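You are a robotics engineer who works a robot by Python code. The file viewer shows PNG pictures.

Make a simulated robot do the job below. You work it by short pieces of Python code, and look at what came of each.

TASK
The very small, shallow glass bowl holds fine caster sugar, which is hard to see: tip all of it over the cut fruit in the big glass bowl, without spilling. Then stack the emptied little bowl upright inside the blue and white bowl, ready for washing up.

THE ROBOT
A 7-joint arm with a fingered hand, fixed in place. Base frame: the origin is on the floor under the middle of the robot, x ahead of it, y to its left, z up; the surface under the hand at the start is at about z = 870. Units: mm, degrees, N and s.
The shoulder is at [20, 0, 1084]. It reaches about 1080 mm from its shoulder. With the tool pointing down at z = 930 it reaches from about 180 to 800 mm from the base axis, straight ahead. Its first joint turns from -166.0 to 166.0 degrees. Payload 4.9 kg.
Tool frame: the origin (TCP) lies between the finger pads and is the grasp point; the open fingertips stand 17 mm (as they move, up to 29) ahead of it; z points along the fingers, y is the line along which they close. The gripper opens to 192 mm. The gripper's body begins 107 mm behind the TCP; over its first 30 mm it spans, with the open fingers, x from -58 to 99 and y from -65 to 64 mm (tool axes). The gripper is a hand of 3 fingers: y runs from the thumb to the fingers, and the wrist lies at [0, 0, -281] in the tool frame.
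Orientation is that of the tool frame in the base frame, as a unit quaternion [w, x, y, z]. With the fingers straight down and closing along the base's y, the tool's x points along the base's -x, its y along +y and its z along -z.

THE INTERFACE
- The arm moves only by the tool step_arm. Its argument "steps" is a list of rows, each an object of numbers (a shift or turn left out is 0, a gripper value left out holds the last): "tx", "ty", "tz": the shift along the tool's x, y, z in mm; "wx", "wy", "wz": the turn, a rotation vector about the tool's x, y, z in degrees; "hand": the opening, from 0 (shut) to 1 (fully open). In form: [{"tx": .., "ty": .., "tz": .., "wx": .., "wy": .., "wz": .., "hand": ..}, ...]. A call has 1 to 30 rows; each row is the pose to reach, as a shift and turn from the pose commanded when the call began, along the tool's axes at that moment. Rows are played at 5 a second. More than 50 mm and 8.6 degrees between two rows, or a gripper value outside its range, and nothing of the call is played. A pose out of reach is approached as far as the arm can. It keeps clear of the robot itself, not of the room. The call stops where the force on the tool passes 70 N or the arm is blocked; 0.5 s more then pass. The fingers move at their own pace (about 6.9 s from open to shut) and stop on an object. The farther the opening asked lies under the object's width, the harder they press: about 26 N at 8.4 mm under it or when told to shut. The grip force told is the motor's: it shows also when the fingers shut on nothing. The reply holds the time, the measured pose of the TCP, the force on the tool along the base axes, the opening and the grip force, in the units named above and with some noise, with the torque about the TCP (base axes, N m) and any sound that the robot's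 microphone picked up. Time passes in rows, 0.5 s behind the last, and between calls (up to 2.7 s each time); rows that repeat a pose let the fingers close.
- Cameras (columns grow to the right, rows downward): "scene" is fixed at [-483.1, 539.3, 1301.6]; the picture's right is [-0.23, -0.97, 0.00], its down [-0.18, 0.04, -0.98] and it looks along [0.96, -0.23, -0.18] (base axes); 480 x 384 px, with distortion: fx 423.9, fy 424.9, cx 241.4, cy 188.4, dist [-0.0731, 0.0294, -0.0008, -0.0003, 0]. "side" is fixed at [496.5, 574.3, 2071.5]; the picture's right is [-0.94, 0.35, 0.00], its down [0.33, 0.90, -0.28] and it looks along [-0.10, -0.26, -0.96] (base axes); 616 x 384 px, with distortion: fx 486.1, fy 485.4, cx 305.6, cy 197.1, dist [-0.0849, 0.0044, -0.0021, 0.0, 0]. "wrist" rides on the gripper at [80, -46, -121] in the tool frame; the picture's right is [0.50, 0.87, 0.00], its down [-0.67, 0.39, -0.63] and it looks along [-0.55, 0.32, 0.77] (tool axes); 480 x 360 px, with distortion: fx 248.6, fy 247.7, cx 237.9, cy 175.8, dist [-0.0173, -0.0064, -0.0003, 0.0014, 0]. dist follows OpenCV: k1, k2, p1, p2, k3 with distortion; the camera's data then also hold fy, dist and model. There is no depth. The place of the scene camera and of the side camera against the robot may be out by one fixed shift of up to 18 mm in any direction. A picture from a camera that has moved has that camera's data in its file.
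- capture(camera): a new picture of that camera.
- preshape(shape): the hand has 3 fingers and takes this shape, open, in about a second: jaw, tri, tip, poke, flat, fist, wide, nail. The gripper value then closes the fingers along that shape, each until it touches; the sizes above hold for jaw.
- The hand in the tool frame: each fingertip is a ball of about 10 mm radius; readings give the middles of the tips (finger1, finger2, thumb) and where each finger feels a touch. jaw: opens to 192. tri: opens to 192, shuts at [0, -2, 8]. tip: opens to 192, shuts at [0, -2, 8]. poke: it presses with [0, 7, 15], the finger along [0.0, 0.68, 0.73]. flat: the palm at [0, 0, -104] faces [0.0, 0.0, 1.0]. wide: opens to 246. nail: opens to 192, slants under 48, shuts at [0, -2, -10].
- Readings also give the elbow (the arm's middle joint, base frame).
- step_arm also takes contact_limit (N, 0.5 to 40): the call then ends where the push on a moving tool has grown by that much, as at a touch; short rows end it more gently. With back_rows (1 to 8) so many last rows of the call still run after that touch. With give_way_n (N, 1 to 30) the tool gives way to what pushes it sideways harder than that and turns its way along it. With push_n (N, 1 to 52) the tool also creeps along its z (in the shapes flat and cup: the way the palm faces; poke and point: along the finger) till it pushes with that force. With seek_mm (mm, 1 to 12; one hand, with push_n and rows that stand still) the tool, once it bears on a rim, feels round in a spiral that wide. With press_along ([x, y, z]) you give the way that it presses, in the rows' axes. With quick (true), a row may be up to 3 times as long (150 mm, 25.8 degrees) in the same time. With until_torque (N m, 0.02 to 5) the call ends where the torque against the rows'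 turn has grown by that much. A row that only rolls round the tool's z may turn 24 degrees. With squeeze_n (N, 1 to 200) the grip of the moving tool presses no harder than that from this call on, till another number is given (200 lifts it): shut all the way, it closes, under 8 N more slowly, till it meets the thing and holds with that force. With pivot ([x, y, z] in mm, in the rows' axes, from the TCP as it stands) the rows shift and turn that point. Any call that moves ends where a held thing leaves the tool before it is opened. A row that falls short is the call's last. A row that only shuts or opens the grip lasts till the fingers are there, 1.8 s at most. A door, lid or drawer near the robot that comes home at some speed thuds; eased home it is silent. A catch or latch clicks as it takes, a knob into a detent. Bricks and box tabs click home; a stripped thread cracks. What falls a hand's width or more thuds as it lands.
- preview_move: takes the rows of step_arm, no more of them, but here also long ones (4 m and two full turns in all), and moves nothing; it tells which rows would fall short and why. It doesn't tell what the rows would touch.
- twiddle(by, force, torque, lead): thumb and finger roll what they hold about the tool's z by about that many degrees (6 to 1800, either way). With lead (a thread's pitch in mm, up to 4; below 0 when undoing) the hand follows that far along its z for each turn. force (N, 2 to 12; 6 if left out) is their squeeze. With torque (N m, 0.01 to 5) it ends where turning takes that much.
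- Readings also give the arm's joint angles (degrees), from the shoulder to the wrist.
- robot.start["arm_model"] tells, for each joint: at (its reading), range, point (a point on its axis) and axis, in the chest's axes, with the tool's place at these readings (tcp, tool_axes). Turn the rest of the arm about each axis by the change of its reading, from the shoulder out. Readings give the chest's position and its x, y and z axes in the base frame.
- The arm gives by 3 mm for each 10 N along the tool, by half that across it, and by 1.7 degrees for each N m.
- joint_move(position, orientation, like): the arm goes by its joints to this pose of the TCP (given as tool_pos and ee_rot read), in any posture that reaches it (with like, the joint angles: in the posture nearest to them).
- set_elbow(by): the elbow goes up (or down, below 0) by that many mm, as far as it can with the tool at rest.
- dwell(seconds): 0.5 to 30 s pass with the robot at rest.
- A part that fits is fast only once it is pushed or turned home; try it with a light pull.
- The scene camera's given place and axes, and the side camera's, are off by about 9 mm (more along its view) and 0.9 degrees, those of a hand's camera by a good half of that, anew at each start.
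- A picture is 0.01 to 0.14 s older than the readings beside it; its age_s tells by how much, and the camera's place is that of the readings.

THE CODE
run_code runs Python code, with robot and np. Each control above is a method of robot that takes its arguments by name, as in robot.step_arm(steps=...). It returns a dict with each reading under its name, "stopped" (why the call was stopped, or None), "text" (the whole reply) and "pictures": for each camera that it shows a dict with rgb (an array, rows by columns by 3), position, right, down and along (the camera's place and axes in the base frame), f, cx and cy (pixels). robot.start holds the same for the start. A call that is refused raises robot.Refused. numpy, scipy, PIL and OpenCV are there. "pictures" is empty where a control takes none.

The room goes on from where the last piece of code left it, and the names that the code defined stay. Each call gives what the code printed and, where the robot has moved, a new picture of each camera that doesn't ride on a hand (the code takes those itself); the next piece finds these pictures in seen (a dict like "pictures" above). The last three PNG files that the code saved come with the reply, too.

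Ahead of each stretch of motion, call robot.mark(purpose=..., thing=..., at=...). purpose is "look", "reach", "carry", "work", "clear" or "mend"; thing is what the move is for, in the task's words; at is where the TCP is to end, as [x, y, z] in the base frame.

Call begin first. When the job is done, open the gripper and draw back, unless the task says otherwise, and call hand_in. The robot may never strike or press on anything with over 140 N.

Request:
begin()

```text
The code runs in /workdir/runs/start0.
t: 0.0
tool_pos: [70.1, 460.1, 1332.2]
ee_rot: [0.0, -0.001, 1.0, -0.001]
ft_force: [-0.6, 0.7, -0.2]
moment: [0.0, -0.02, 0.03]
grip_width: 192.1
grasp_force: 0.1
shape: jaw
fingertips: [[90.9, 52.7, 7.8], [-91.3, 53.1, 8.5], [-0.3, -105.5, 7.7]]
joint angles: [-92.3, -2.2, 16.3, 55.5, 0.0, 110.4, 2.3]
elbow: [17.6, 77.4, 1429.8]
chest position: [0.6, 0.6, 1084.1]
chest axes: [[1.0, 0.0004, 0.0], [-0.0004, 1.0, -0.0001], [0.0, 0.0001, 1.0]]
at 0 s; pictures: scene, side
```

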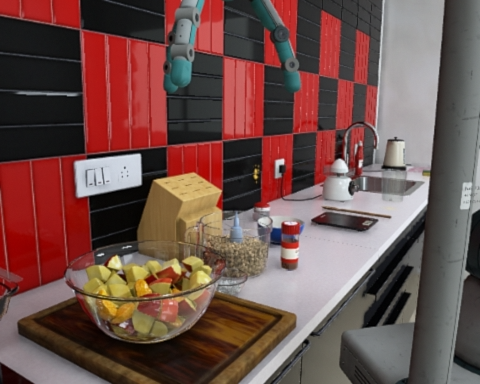

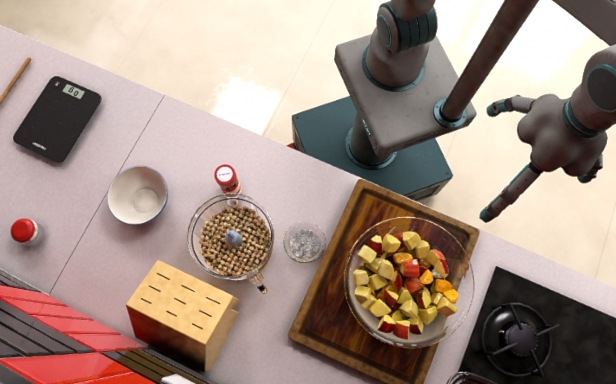

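```python
from PIL import Image
import cv2
print(robot.start.keys())
print(robot.start['arm_model'])
P=robot.start['pictures']
for k,v in P.items(): print(k,{a:b for a,b in v.items() if a!='rgb'})
def crop(p,box,s,name):
    im=Image.fromarray(p['rgb']).crop(box)
    im=im.resize((int(im.width*s),int(im.height*s)),Image.BICUBIC); im.save(name)
crop(P['side'],(170,150,370,310),5,'a.png')
crop(P['scene'],(150,190,330,330),6,'b.png')
w=robot.capture(camera='wrist'); print(w['text'])
pw=w['pictures']['wrist']; print({a:b for a,b in pw.items() if a!='rgb'})
crop(pw,(0,0,480,360),2,'c.png')
```

```text
dict_keys(['stopped', 'text', 't', 'tool_pos', 'ee_rot', 'ft_force', 'moment', 'grip_width', 'grasp_force', 'shape', 'fingertips', 'joint angles', 'elbow', 'chest position', 'chest axes', 'pictures', 'arm_model'])
{'at': [-92.32, -2.15, 16.3, 55.5, -0.04, 110.41, 2.25], 'range': [[-164.0, 164.0], [-84.0, 118.0], [-26.0, 95.0], [2.0, 147.0], [-164.0, 164.0], [-115.0, 115.0], [-172.0, 172.0]], 'point': [[20.0, -0.1, -173.2], [20.0, -0.1, 0.2], [20.3, -6.9, 181.0], [16.9, 75.7, 346.7], [12.4, 188.2, 430.7], [69.7, 459.3, 530.3], [69.7, 459.2, 460.3]], 'axis': [[0.0, 0.0001, -1.0], [-0.9992, -0.0405, 0.0], [-0.9992, -0.0405, 0.0], [-0.9992, -0.0405, 0.0], [-0.0379, 0.9368, 0.3477], [-0.9992, -0.0403, -0.0006], [0.0006, -0.001, -1.0]], 'slides': [False, False, False, False, False, False, False], 'tcp': [69.8, 459.0, 249.2], 'tool_axes': [[-1.0, -0.0009, -0.0006], [-0.0009, 1.0, -0.001], [0.0006, -0.001, -1.0]]}
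scene {'position': array([-483.1,  539.3, 1301.6]), 'right': array([-0.2292, -0.9734,  0.    ]), 'down': array([-0.1797,  0.0423, -0.9828]), 'along': array([ 0.9567, -0.2252, -0.1846]), 'f': 423.9, 'cx': 241.4, 'cy': 188.4, 'fy': 424.9, 'dist': array([-0.0731,  0.0294, -0.0008, -0.0003,  0.    ]), 'model': 'radial', 'age_s': 0.084}
wrist {'position': array([ -10. ,  413.7, 1453.9]), 'right': array([-5.011e-01,  8.654e-01, -8.000e-04]), 'down': array([0.6706, 0.3889, 0.6317]), 'along': array([ 0.547 ,  0.3161, -0.7752]), 'f': 248.6, 'cx': 237.9, 'cy': 175.8, 'fy': 247.7, 'dist': array([-0.0173, -0.0064, -0.0003,  0.0014,  0.    ]), 'model': 'radial', 'age_s': 0.102}
side {'position': array([ 496.5,  574.3, 2071.5]), 'right': array([-0.9374,  0.3482,  0.    ]), 'down': array([ 0.3343,  0.8998, -0.2804]), 'along': array([-0.0976, -0.2628, -0.9599]), 'f': 486.1, 'cx': 305.6, 'cy': 197.1, 'fy': 485.4, 'dist': array([-0.0849,  0.0044, -0.0021,  0.    ,  0.    ]), 'model': 'radial', 'age_s': 0.09}
taken
{'position': array([ -10. ,  413.7, 1453.9]), 'right': array([-5.011e-01,  8.654e-01, -8.000e-04]), 'down': array([0.6706, 0.3889, 0.6317]), 'along': array([ 0.547 ,  0.3161, -0.7752]), 'f': 248.6, 'cx': 237.9, 'cy': 175.8, 'fy': 247.7, 'dist': array([-0.0173, -0.0064, -0.0003,  0.0014,  0.    ]), 'model': 'radial', 'age_s': 0.102}
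at 0 s; pictures: a.png, b.png, c.png
```

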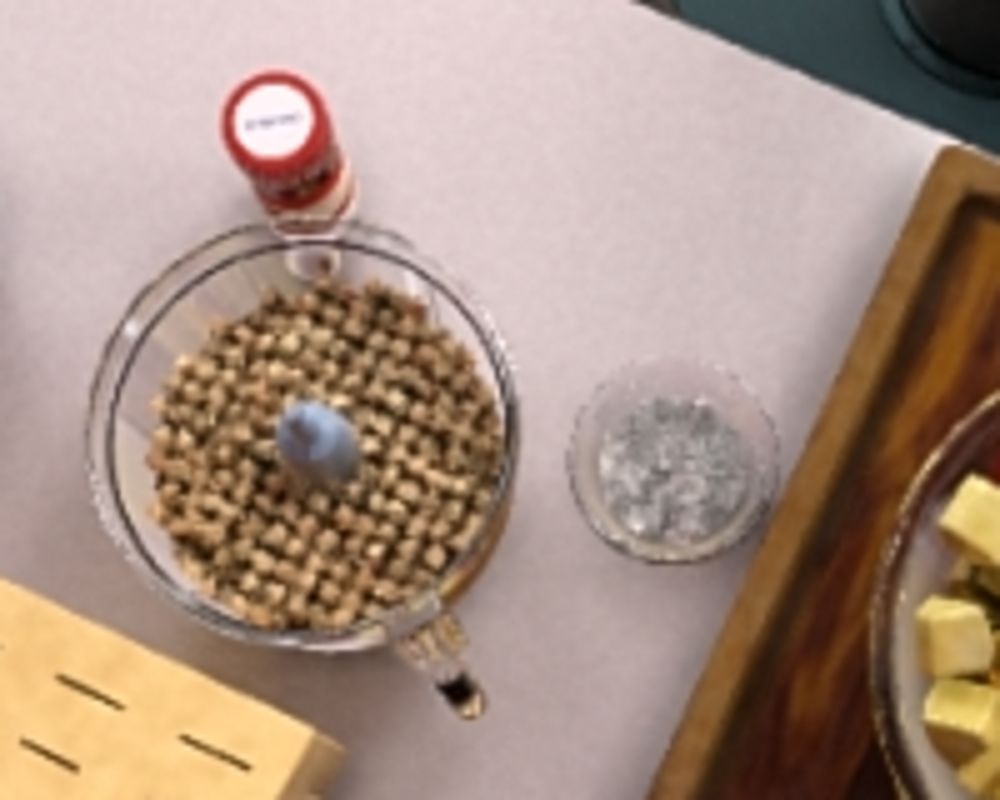

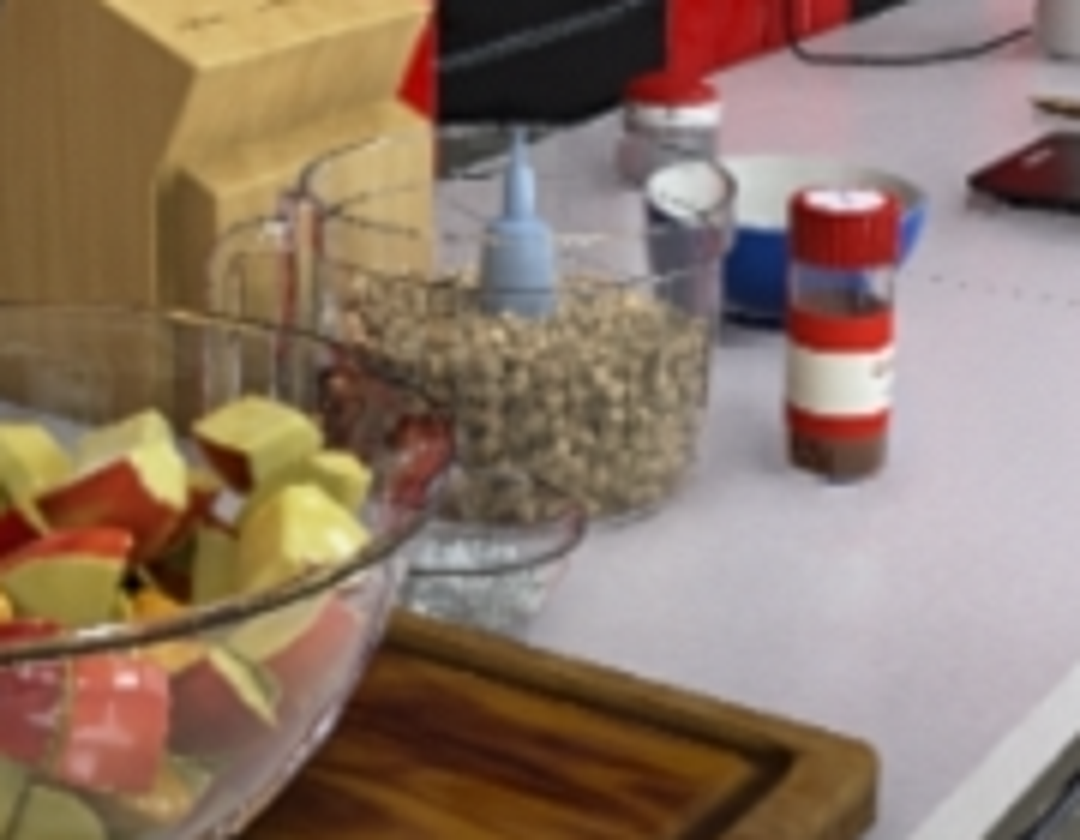

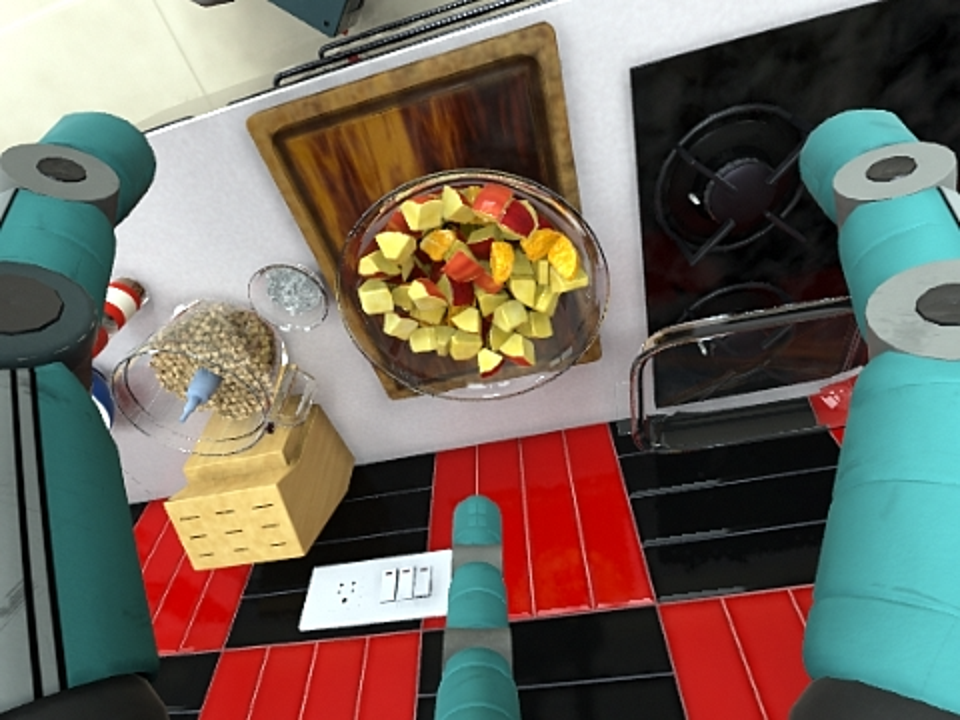

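```python
from scipy.spatial.transform import Rotation as Rot
from scipy.optimize import least_squares
np.set_printoptions(precision=2,suppress=True,linewidth=160)
def K(p): return np.array([[p['f'],0,p['cx']],[0,p.get('fy',p['f']),p['cy']],[0,0,1.]])
def Rc(p): return np.array([p['right'],p['down'],p['along']])
def ray(p,uv):
    n=cv2.undistortPoints(np.array([[uv]],float),K(p),np.array(p['dist'],float))[0,0]
    d=Rc(p).T@np.array([n[0],n[1],1]); return np.array(p['position'],float),d/np.linalg.norm(d)
def onz(p,uv,z):
    o,d=ray(p,uv); return o+d*(z-o[2])/d[2]
def proj(p,X):
    X=np.atleast_2d(X).astype(float); c=(X-p['position'])@Rc(p).T
    return cv2.projectPoints(c,np.zeros(3),np.zeros(3),K(p),np.array(p['dist'],float))[0][:,0]
def tri(obs):
    A=np.zeros((3,3));b=np.zeros(3)
    for p,uv in obs:
        o,d=ray(p,uv);M=np.eye(3)-np.outer(d,d);A+=M;b+=M@o
    X=np.linalg.solve(A,b); return X,[ (proj(p,X)[0]-uv).round(1) for p,uv in obs]
def avg(cam,n=8):
    ps=[robot.capture(camera=cam)['pictures'][cam] for i in range(n)]
    p=dict(ps[0]); p['rgb']=np.mean([q['rgb'].astype(float) for q in ps],0).round().astype(np.uint8)
    for k in ['position','right','down','along']: p[k]=np.mean([q[k] for q in ps],0)
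    return p
S0=avg('side');C0=avg('scene');W0=avg('wrist')
def crop(p,box,s,name,pts=None,grid=10):
    im=Image.fromarray(p['rgb']).crop(box)
    im=np.array(im.resize((int(im.width*s),int(im.height*s)),Image.LANCZOS))
    f=lambda u,v:(int(round((u-box[0]+.5)*s-.5)),int(round((v-box[1]+.5)*s-.5)))
    if grid:
        for u in range((box[0]//grid+1)*grid,box[2],grid):
            x=f(u,0)[0]; cv2.line(im,(x,0),(x,8),(0,255,0),1); cv2.putText(im,str(u),(x-12,20),0,.4,(0,255,0),1)
        for v in range((box[1]//grid+1)*grid,box[3],grid):
            y=f(0,v)[1]; cv2.line(im,(0,y),(8,y),(0,255,0),1); cv2.putText(im,str(v),(10,y+4),0,.4,(0,255,0),1)
    if pts is not None:
        for u,v in pts:
            if abs(u)<5000 and abs(v)<5000: cv2.circle(im,f(u,v),1,(255,0,255),-1)
    Image.fromarray(im).save(name)
crop(S0,(270,210,340,275),14,'a.png')
crop(C0,(200,260,270,310),14,'b.png')
crop(W0,(110,120,180,180),14,'c.png')
```

```text
at 0 s; pictures: a.png, b.png, c.png
```

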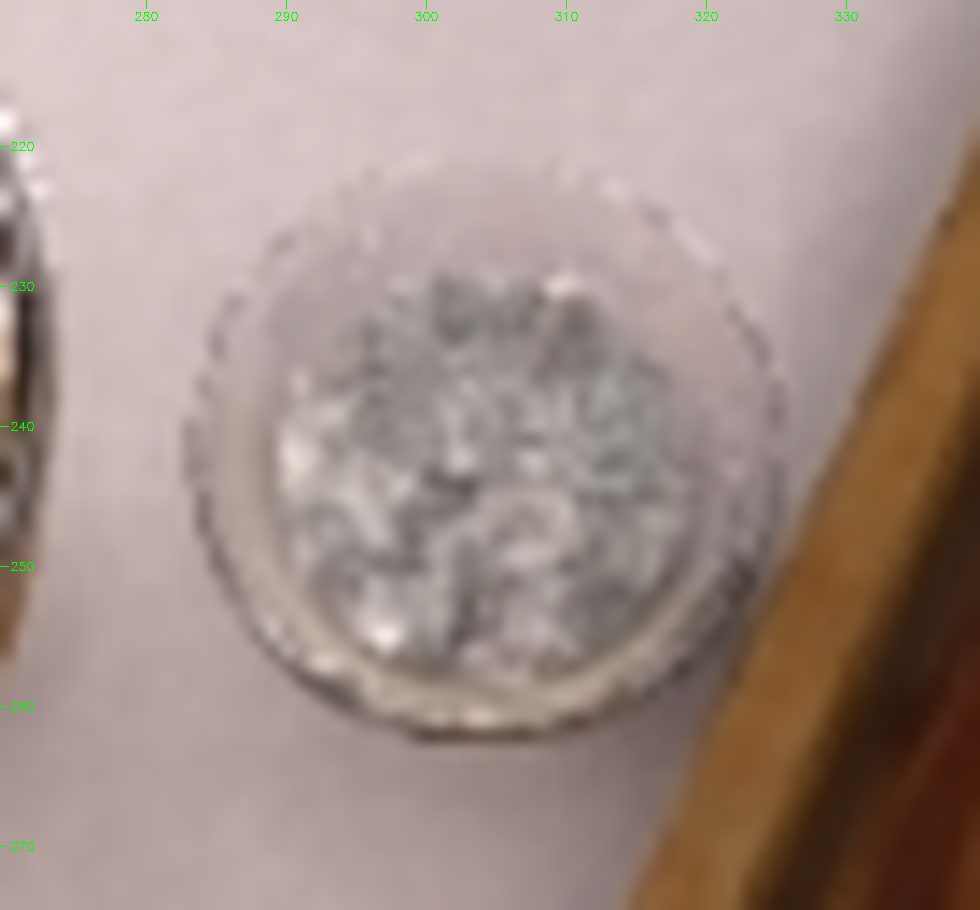

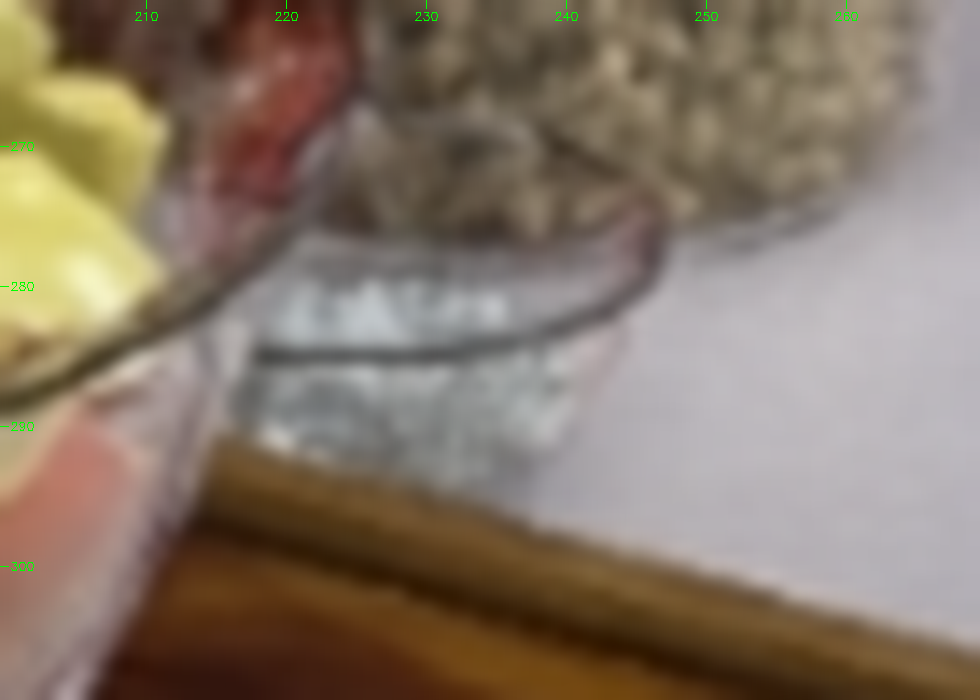

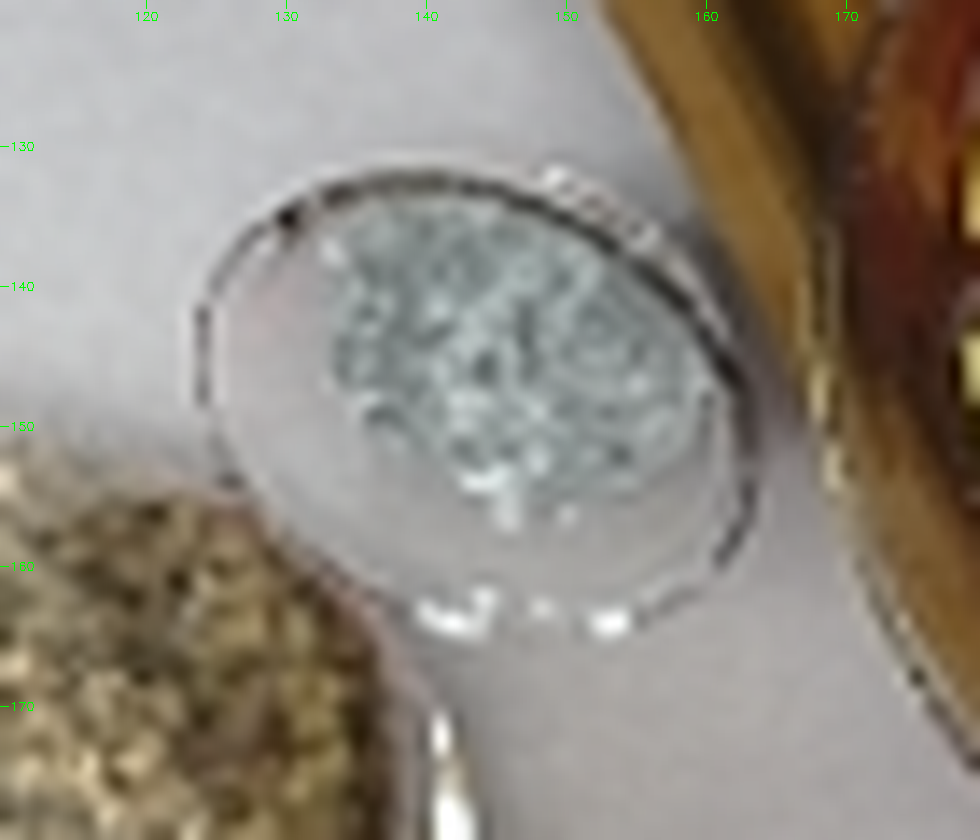

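```python
print(tri([(S0,(304.2,242)),(W0,(143.5,148.3))]))
print(tri([(S0,(304.2,242)),(W0,(143.5,148.3)),(C0,(224,276.5))]))
crop(S0,(90,140,510,384),3.5,'a.png',grid=20)
crop(C0,(0,150,330,384),4,'b.png',grid=20)
crop(W0,(20,0,340,320),4,'c.png',grid=20)
```

```text
(array([420.15, 369.13, 908.45]), [array([1.5, 2.8]), array([-3.1, -0.6])])
(array([417.96, 369.6 , 919.8 ]), [array([2.4, 1.8]), array([-4. ,  1.2]), array([-0.6,  1.8])])
at 0 s; pictures: a.png, b.png, c.png
```

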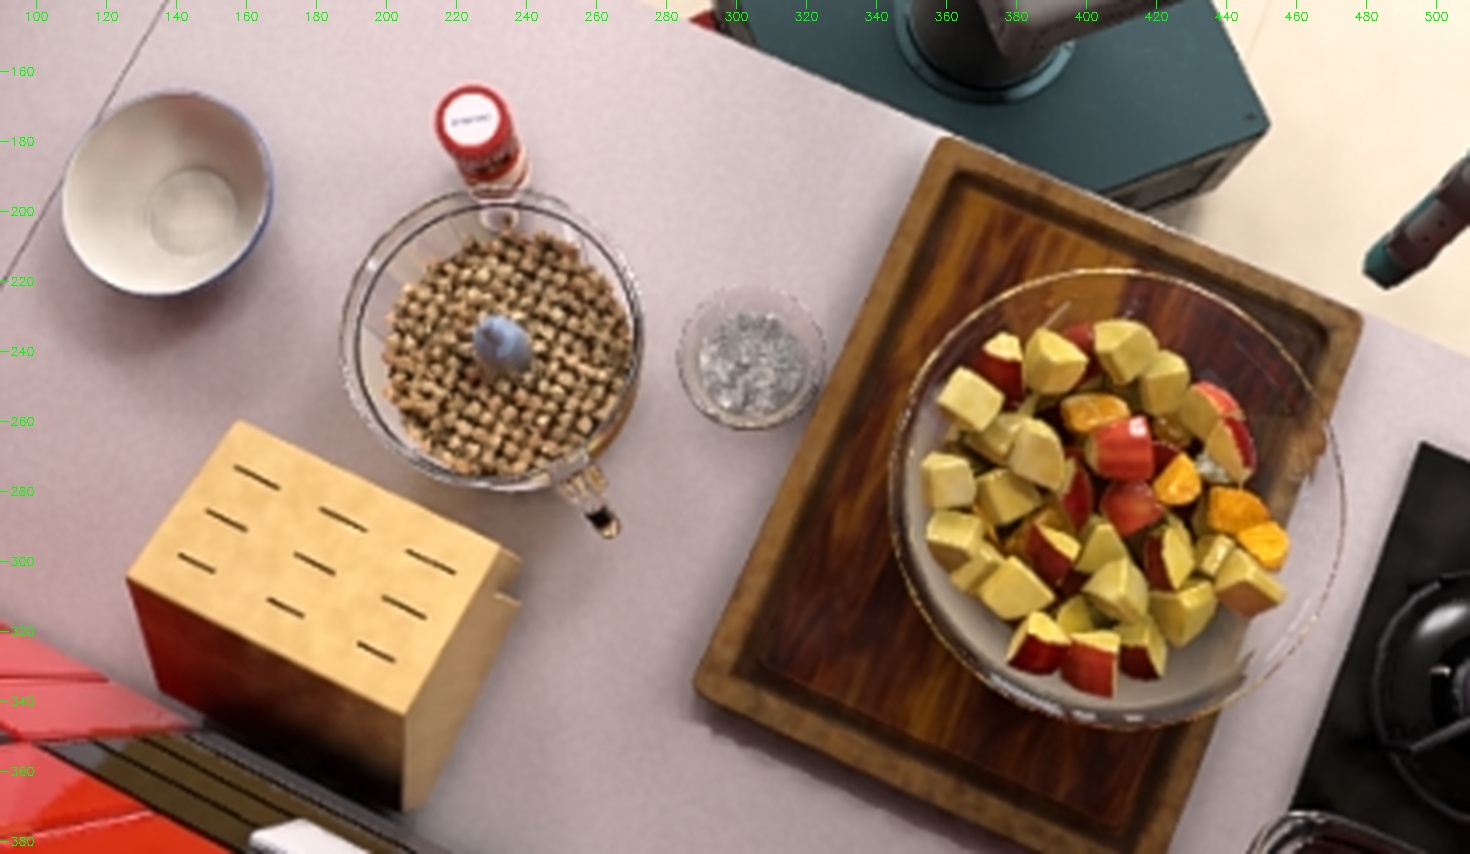

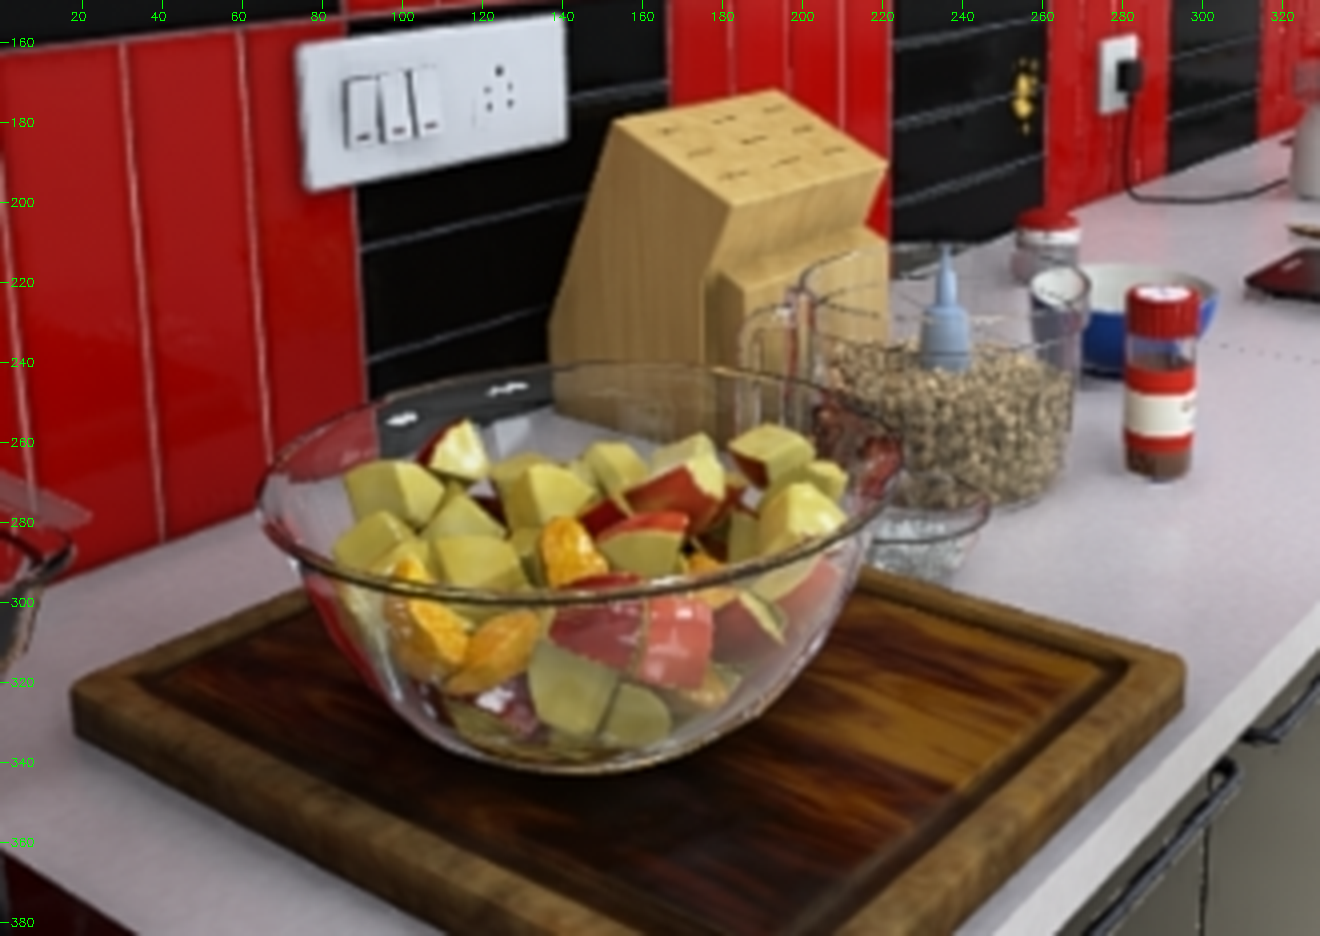

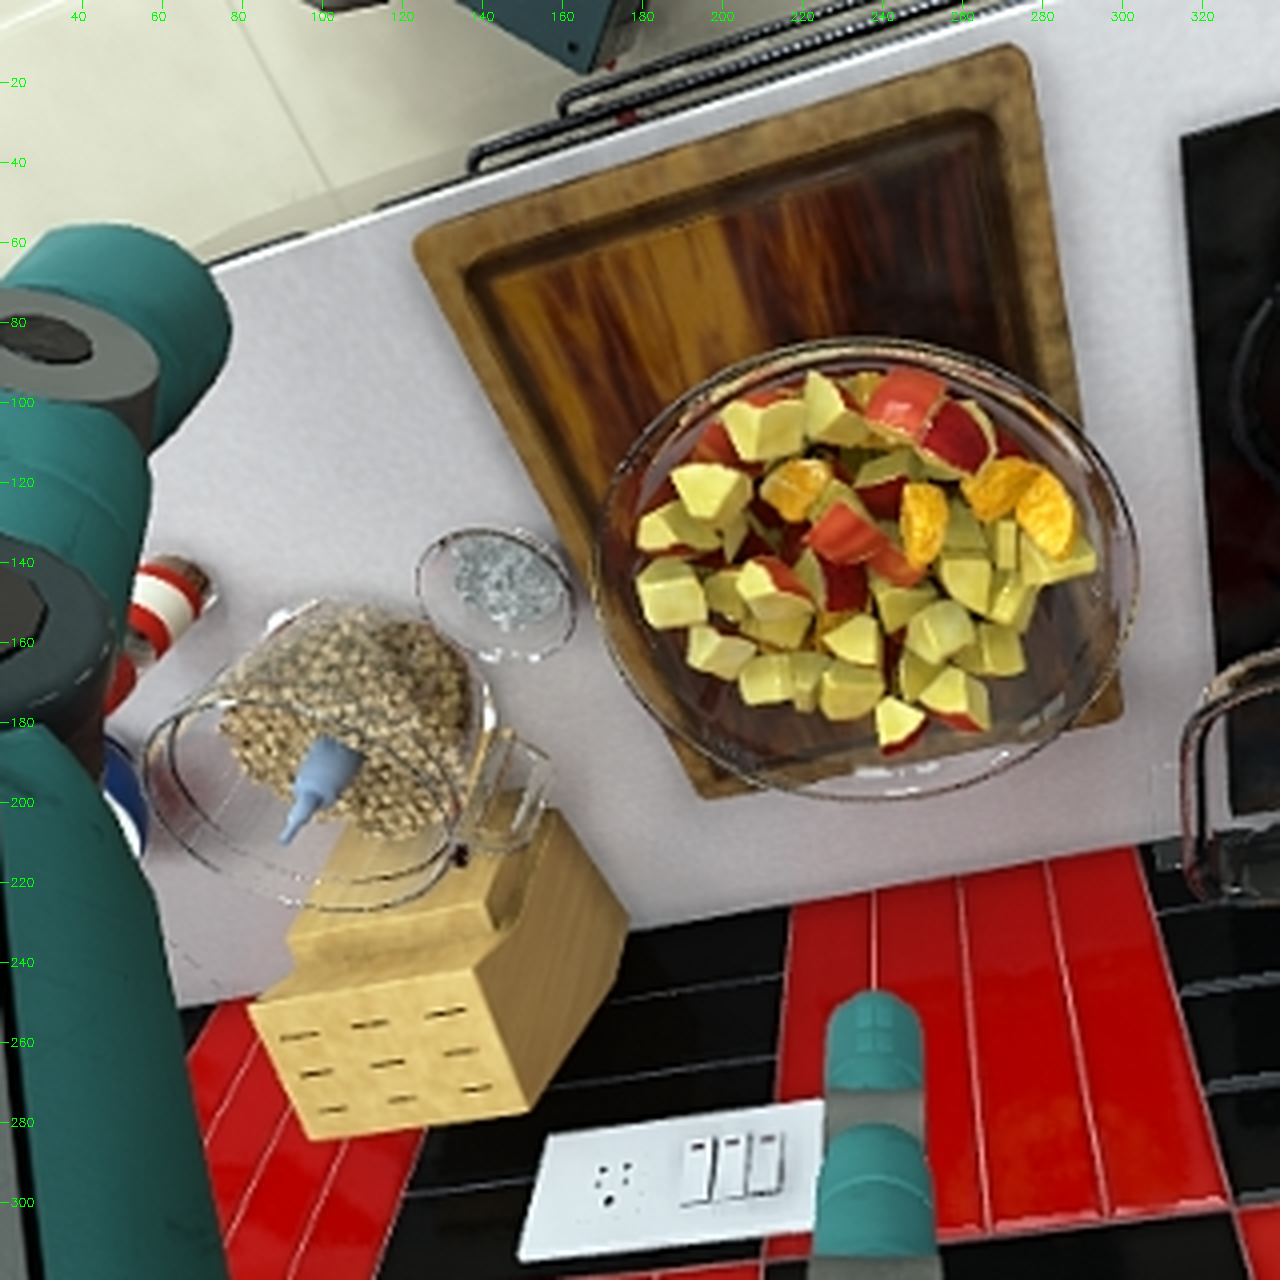

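```python
def Rq(q): return Rot.from_quat([q[1],q[2],q[3],q[0]]).as_matrix()
st=robot.start
R0=Rq(st['ee_rot']);p0=np.array(st['tool_pos'])
tips0=p0+np.array([[91.4,52.8,8],[-91.4,52.8,8],[0,-105.5,8]])@R0.T
def sph(p,X,r,n=24):
    d=X-p['position'];d/=np.linalg.norm(d);a=np.cross(d,[.3,.2,1]);a/=np.linalg.norm(a);b=np.cross(d,a)
    t=np.linspace(0,2*np.pi,n,endpoint=False)
    return proj(p,X+r*(np.outer(np.cos(t),a)+np.outer(np.sin(t),b)))
for p in (S0,C0,W0): print(proj(p,tips0))
crop(S0,(460,70,616,240),6,'a.png',np.vstack([sph(S0,t,10) for t in tips0]))
crop(C0,(150,0,320,110),7,'b.png',np.vstack([sph(C0,t,10) for t in tips0]))
crop(W0,(0,0,480,360),2.5,'c.png',np.vstack([sph(W0,t,10) for t in tips0]),grid=20)
```

```text
[[584.87 185.33]
 [488.98 223.49]
 [495.09 120.35]]
[[165.44  87.23]
 [158.12  93.39]
 [280.84  91.56]]
[[416.8   76.24]
 [238.17 254.17]
 [ 60.51  77.01]]
at 0 s; pictures: a.png, b.png, c.png
```

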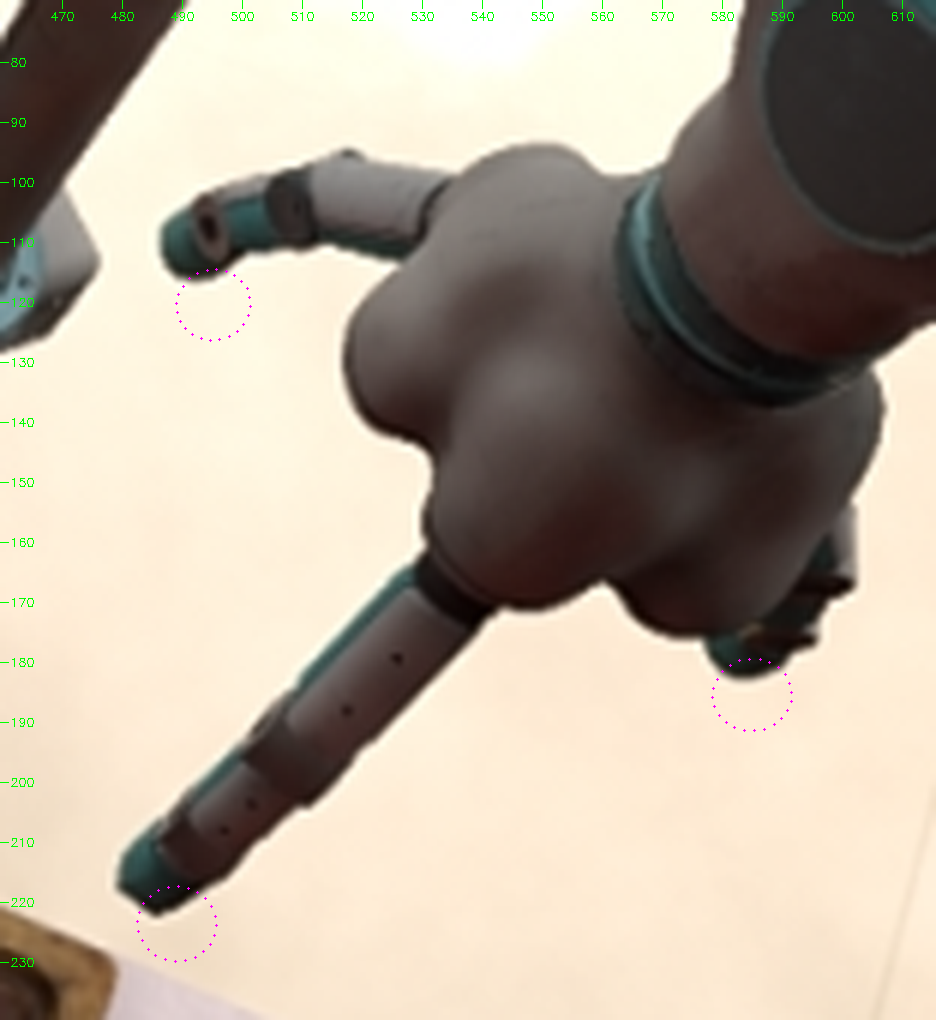

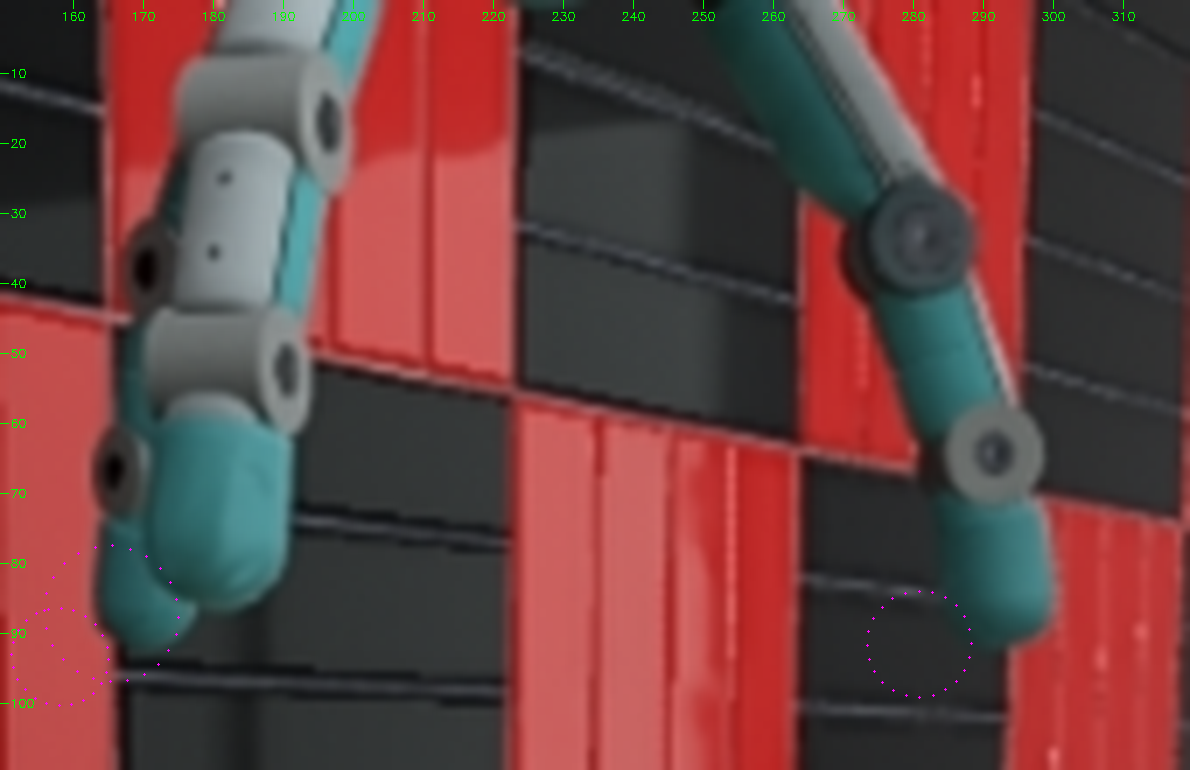

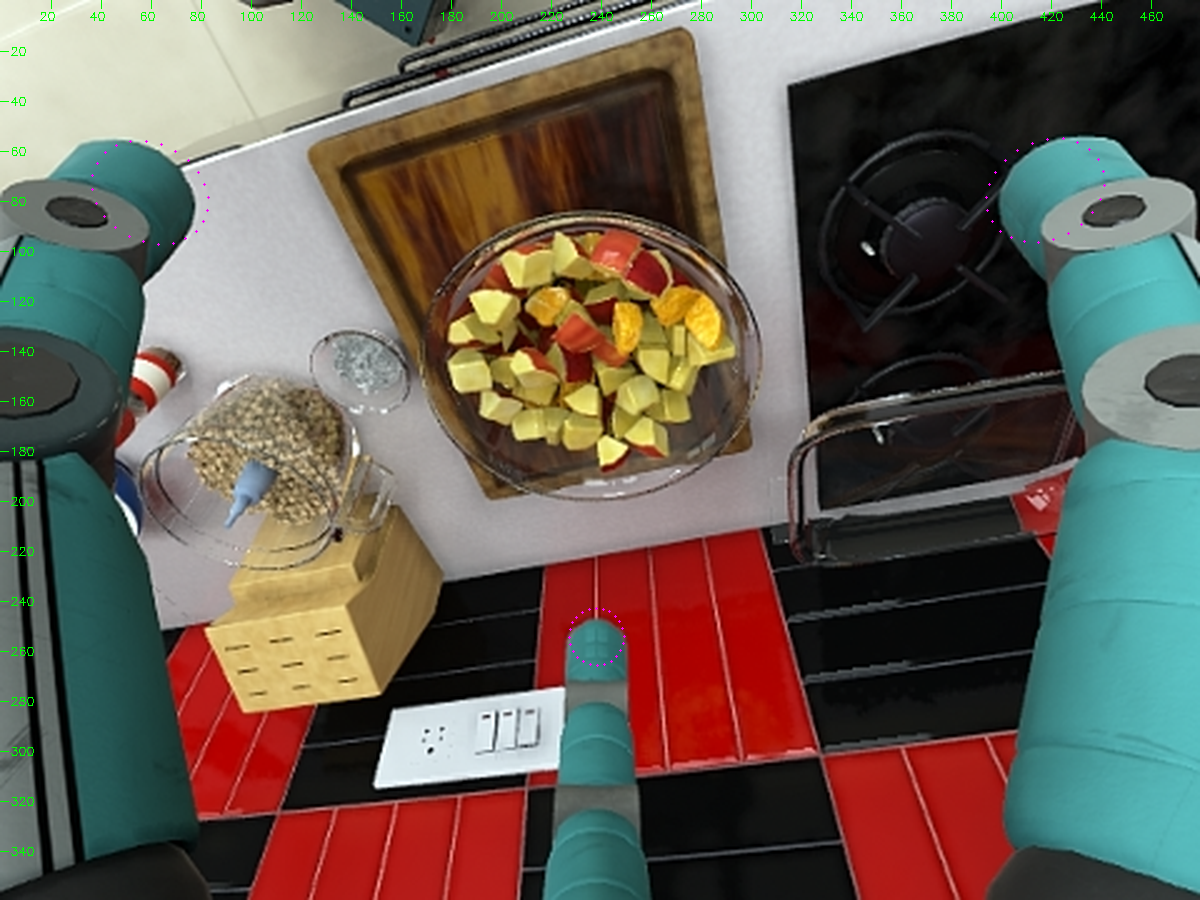

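```python
def cv(box,s): return lambda x,y:np.array([box[0]+(x+.5)/s-.5,box[1]+(y+.5)/s-.5])
fs=cv((90,140),3.5);fc=cv((0,150),4);fw=cv((20,0),4)
views={'S0':(S0,'side'),'C0':(C0,'scene'),'W0':(W0,'wrist')}
pts={}
def add(n,s=None,c=None,w=None):
    pts[n]={}
    if s: pts[n]['S0']=fs(*s)
    if c: pts[n]['C0']=fc(*c)
    if w: pts[n]['W0']=fw(*w)
add('A',(238,420),(888,163),(250,1003));add('B',(503,546),(731,206),(472,966));add('C',(404,715),(613,121),(528,1109));add('D',(127,576),(776,89),(310,1140))
ss=[(257,477),(343,519),(431,561),(226,520),(314,563),(404,606),(196,563),(285,607),(376,652)]
ww=[(299,1036),(369,1024),(446,1013),(315,1074),(387,1063),(461,1052),(332,1110),(402,1100),(477,1089)]
cc=[(834,151),(788,162),(735,175),(803,129),(754,140),(700,152),(774,108),(724,119),(669,131)]
for i in range(9): add('s%d'%i,ss[i],cc[i],ww[i])
add('spindle',(490,333),(946,246),(283,841))
add('hob',(1421,441),None,(1181,135))
add('spice',(471,119),(1162,293))
add('earth',None,(499,71),(608,1200))
add('sw1',None,(566,14),(519,1260));add('sw2',None,(569,140),(548,1135))
add('g1',(960,172),(1124,664),(468,270));add('g2',(1328,328),None,(990,112))
known={'thumb':(tips0[2],{'S0':(492.5,110.2),'C0':(292.7,84.5),'W0':(55,77)}),
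 'f2':(tips0[1],{'S0':(485.5,215.5),'C0':(170.3,85.3),'W0':(238,258)}),
 'f1':(tips0[0],{'S0':(584,176.3),'C0':(180.2,76.8),'W0':(422,76)})}
f1=cv((270,210),14);f2=cv((200,260),14);f3=cv((110,120),14)
circ={'little':([418,369,915,48],{'S0':[f1(*a) for a in [(188,440),(200,520),(250,630),(340,705),(480,742),(600,720),(700,650),(775,510),(780,420),(745,315),(655,213),(285,240),(218,345)]],
  'C0':[f2(*a) for a in [(270,355),(400,357),(520,342),(620,302),(664,245),(610,180),(550,143)]],
  'W0':[f3(*a) for a in [(202,330),(205,395),(232,480),(290,217),(400,180),(500,195),(620,255),(730,375),(752,470),(730,555),(670,607),(610,625)]]}),
 'big':([185,500,1020,135],{'S0':[fs(*a) for a in [(890,490),(910,400),(990,308),(1100,270),(1200,283),(1290,355),(1345,510),(1325,600),(1250,690),(1130,730),(1000,690),(915,590)]],
  'C0':[fc(*a) for a in [(258,500),(300,556),(400,588),(520,601),(650,590),(780,561),(870,515),(902,455),(840,402),(720,370),(600,362),(400,392),(300,440)]],
  'W0':[fw(*a) for a in [(592,570),(620,465),(720,375),(870,337),(1000,368),(1100,460),(1138,570),(1100,690),(1000,773),(880,799),(740,772),(630,680)]]}),
 'chop':([570,320,1010,90],{'S0':[fs(*a) for a in [(340,345),(365,255),(430,200),(560,198),(620,250),(643,330),(620,420),(490,491),(400,455),(355,400)]],
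  'W0':[fw(*a) for a in [(143,765),(165,718),(220,700),(185,845),(260,895),(350,910),(420,890),(457,830)]],
  'C0':[fc(*a) for a in [(800,285),(830,262),(1090,295)]]}),
 'blue':([800,120,940,70],{'S0':[fs(*a) for a in [(63,205),(85,138),(130,100),(180,90),(240,115),(273,185),(255,245),(210,285),(155,297),(95,270)]],
  'C0':[fc(*a) for a in [(1218,295),(1200,275),(1150,264),(1100,264),(1100,312),(1207,305)]]})}
def corr(p,d):
    q=dict(p);R=Rc(p); u,_,vt=np.linalg.svd(R);R=u@vt
    q['position']=p['position']+R.T@d[:3]
    R2=Rot.from_rotvec(np.radians(d[3:])).as_matrix()@R
    q['right'],q['down'],q['along']=R2; return q
cams=['side','scene','wrist']
TT=np.linspace(0,2*np.pi,361)
def cpts(c,t=TT): return np.c_[c[0]+c[3]*np.cos(t),c[1]+c[3]*np.sin(t),np.full(len(t),c[2])]
def cdist(p,c,uvs):
    q=proj(p,cpts(c));a=q[:-1];e=q[1:]-a;out=[]
    for uv in uvs:
        t=np.clip(((uv-a)*e).sum(1)/(e*e).sum(1),0,1);dv=uv-a-e*t[:,None];dd=np.linalg.norm(dv,axis=1);i=dd.argmin()
        out.append(dd[i]*np.sign(e[i,0]*dv[i,1]-e[i,1]*dv[i,0]))
    return np.array(out)
def BA(verbose=True):
    pn=list(pts);cn=list(circ)
    x0=np.r_[np.zeros(18),np.concatenate([tri([(views[v][0],uv) for v,uv in pts[n].items()])[0] for n in pn]),np.concatenate([circ[n][0] for n in cn])]
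    def un(x):
        D={c:x[6*i:6*i+6] for i,c in enumerate(cams)}
        V={k:corr(p,D[c]) for k,(p,c) in views.items()}
        X={n:x[18+3*i:21+3*i] for i,n in enumerate(pn)};o=18+3*len(pn)
        Cc={n:x[o+4*i:o+4*i+4] for i,n in enumerate(cn)}
        return D,V,X,Cc
    def res(x):
        D,V,X,Cc=un(x);r=[]
        r+=[D['side']/[10,10,12,.7,.7,.7],D['scene']/[10,10,12,.7,.7,.7],D['wrist']/[3,3,4,.4,.4,.4]]
        for n in pn:
            for v,uv in pts[n].items(): r.append((proj(V[v],X[n])[0]-uv)/.5)
        for n,(Y,ob) in known.items():
            for v,uv in ob.items(): r.append((proj(V[v],Y)[0]-uv)/(2 if v[0]=='W' else .8))
        for n in cn:
            for v,uvs in circ[n][1].items(): r.append(cdist(V[v],Cc[n],np.array(uvs))/.6)
        return np.concatenate(r)
    s=least_squares(res,x0,loss='soft_l1',x_scale='jac',max_nfev=60)
    D,V,X,Cc=un(s.x)
    sd=np.sqrt(np.diag(np.linalg.inv(s.jac.T@s.jac)));o=18+3*len(pn)
    if verbose:
        print('rms',np.sqrt(np.mean(s.fun**2)),abs(s.fun).max());print(D)
        for n in pn: 
            if n[0]!='s' or len(n)>2: print(n,X[n])
        for i,n in enumerate(cn): print(n,Cc[n],sd[o+4*i:o+4*i+4])
    return D,V,X,Cc
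D,V,X,Cc=BA()
```

```text
rms 0.7138539211949937 5.769998504709179
{'side': array([ 8.54,  9.35, 15.28,  0.36, -0.14,  0.05]), 'scene': array([-9.33, 10.35, -6.5 ,  0.13,  0.44,  0.96]), 'wrist': array([ 0.  , -1.34,  4.38, -0.14, -0.03, -0.05])}
A [ 725.3   334.67 1049.4 ]
B [ 599.2   459.57 1050.36]
C [ 674.3   533.56 1095.39]
D [ 798.48  409.09 1096.32]
spindle [ 567.03  324.17 1026.5 ]
hob [ -8.55 595.86 873.59]
spice [538.54 182.58 996.04]
earth [ 706.66  610.38 1127.01]
sw1 [ 745.65  565.95 1162.59]
sw2 [ 751.12  565.54 1070.04]
g1 [228.81 304.48 899.88]
g2 [ 30.25 500.86 901.59]
little [415.51 379.72 911.19  50.08] [3.38 1.91 3.46 0.47]
big [ 240.95  554.76 1016.61  139.55] [2.04 1.42 2.41 0.89]
chop [ 569.08  323.75 1000.3    96.5 ] [4.21 2.34 3.28 0.88]
blue [754.06 137.97 939.85  73.96] [6.15 3.71 4.28 0.82]
at 0 s; pictures: none, as the robot has not moved
```

```python
L=Cc['little'];
def pol(X): d=X[:2]-L[:2]; return round(np.hypot(*d),1),round(np.degrees(np.arctan2(d[1],d[0])),1)
Sv,Cv,Wv=V['S0'],V['C0'],V['W0']
for a in [(980,135),(850,420),(790,540),(700,740),(625,905)]:
    Y=onz(Sv,f1(*a),900);print('board S',Y,pol(Y))
for a in [(420,265),(480,385),(540,505),(580,585),(670,745)]:
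    Y=onz(Wv,fw(*a),900);print('board W',Y,pol(Y))
print('chop',pol(Cc['chop']),'big',pol(Cc['big']))
Y=tri([(Sv,fs(612,533)),(Cv,fc(745,325)),(Wv,fw(525,845))]);print('handle',Y,pol(Y[0]))
print('spice',pol(X['spice']))
print('pole',onz(Sv,(451,112),870),onz(Sv,(451,112),910),'base',onz(Sv,(394,62),910))
crop(Cv,(255,205,315,250),16,'a.png',np.vstack([proj(Cv,cpts([*Cc['blue'][:2],z,r],TT[::6])) for z,r in [(940,74),(870,38)]]))
crop(Sv,(100,155,180,235),12,'b.png',np.vstack([proj(Sv,cpts([*Cc['blue'][:2],z,r],TT[::6])) for z,r in [(940,74),(878,32)]]))
crop(Cv,(180,200,280,305),10,'c.png',np.vstack([proj(Cv,cpts([*Cc['chop'][:2],z,r],TT[::6])) for z,r in [(1000,96),(870,85)]]+[proj(Cv,cpts([*L[:2],z,r],TT[::6])) for z,r in [(911,50),(870,25)]]))
```

```text
board S [314.57 355.51 900.  ] (np.float64(103.8), np.float64(-166.5))
board S [354.03 394.77 900.  ] (np.float64(63.3), np.float64(166.2))
board S [371.23 410.73 900.  ] (np.float64(54.1), np.float64(145.0))
board S [397.95 437.63 900.  ] (np.float64(60.5), np.float64(106.9))
board S [419.82 459.51 900.  ] (np.float64(79.9), np.float64(86.9))
board W [237.81 281.09 900.  ] (np.float64(203.2), np.float64(-151.0))
board W [286.22 327.66 900.  ] (np.float64(139.4), np.float64(-158.1))
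board W [342.54 381.59 900.  ] (np.float64(73.0), np.float64(178.5))
board W [385.58 422.68 900.  ] (np.float64(52.4), np.float64(124.9))
board W [485.31 527.52 900.  ] (np.float64(163.5), np.float64(64.7))
chop (np.float64(163.5), np.float64(-20.0)) big (np.float64(247.2), np.float64(134.9))
handle (array([540.19, 461.53, 987.03]), [array([-1. , -2.5]), array([-1.5,  0.1]), array([0.9, 0.1])]) (np.float64(149.1), np.float64(33.3))
spice (np.float64(232.4), np.float64(-58.0))
pole [-80.99 178.65 870.  ] [-61.7  192.26 910.  ] base [ 19.86   5.5  910.  ]
at 0 s; pictures: a.png, b.png, c.png
```

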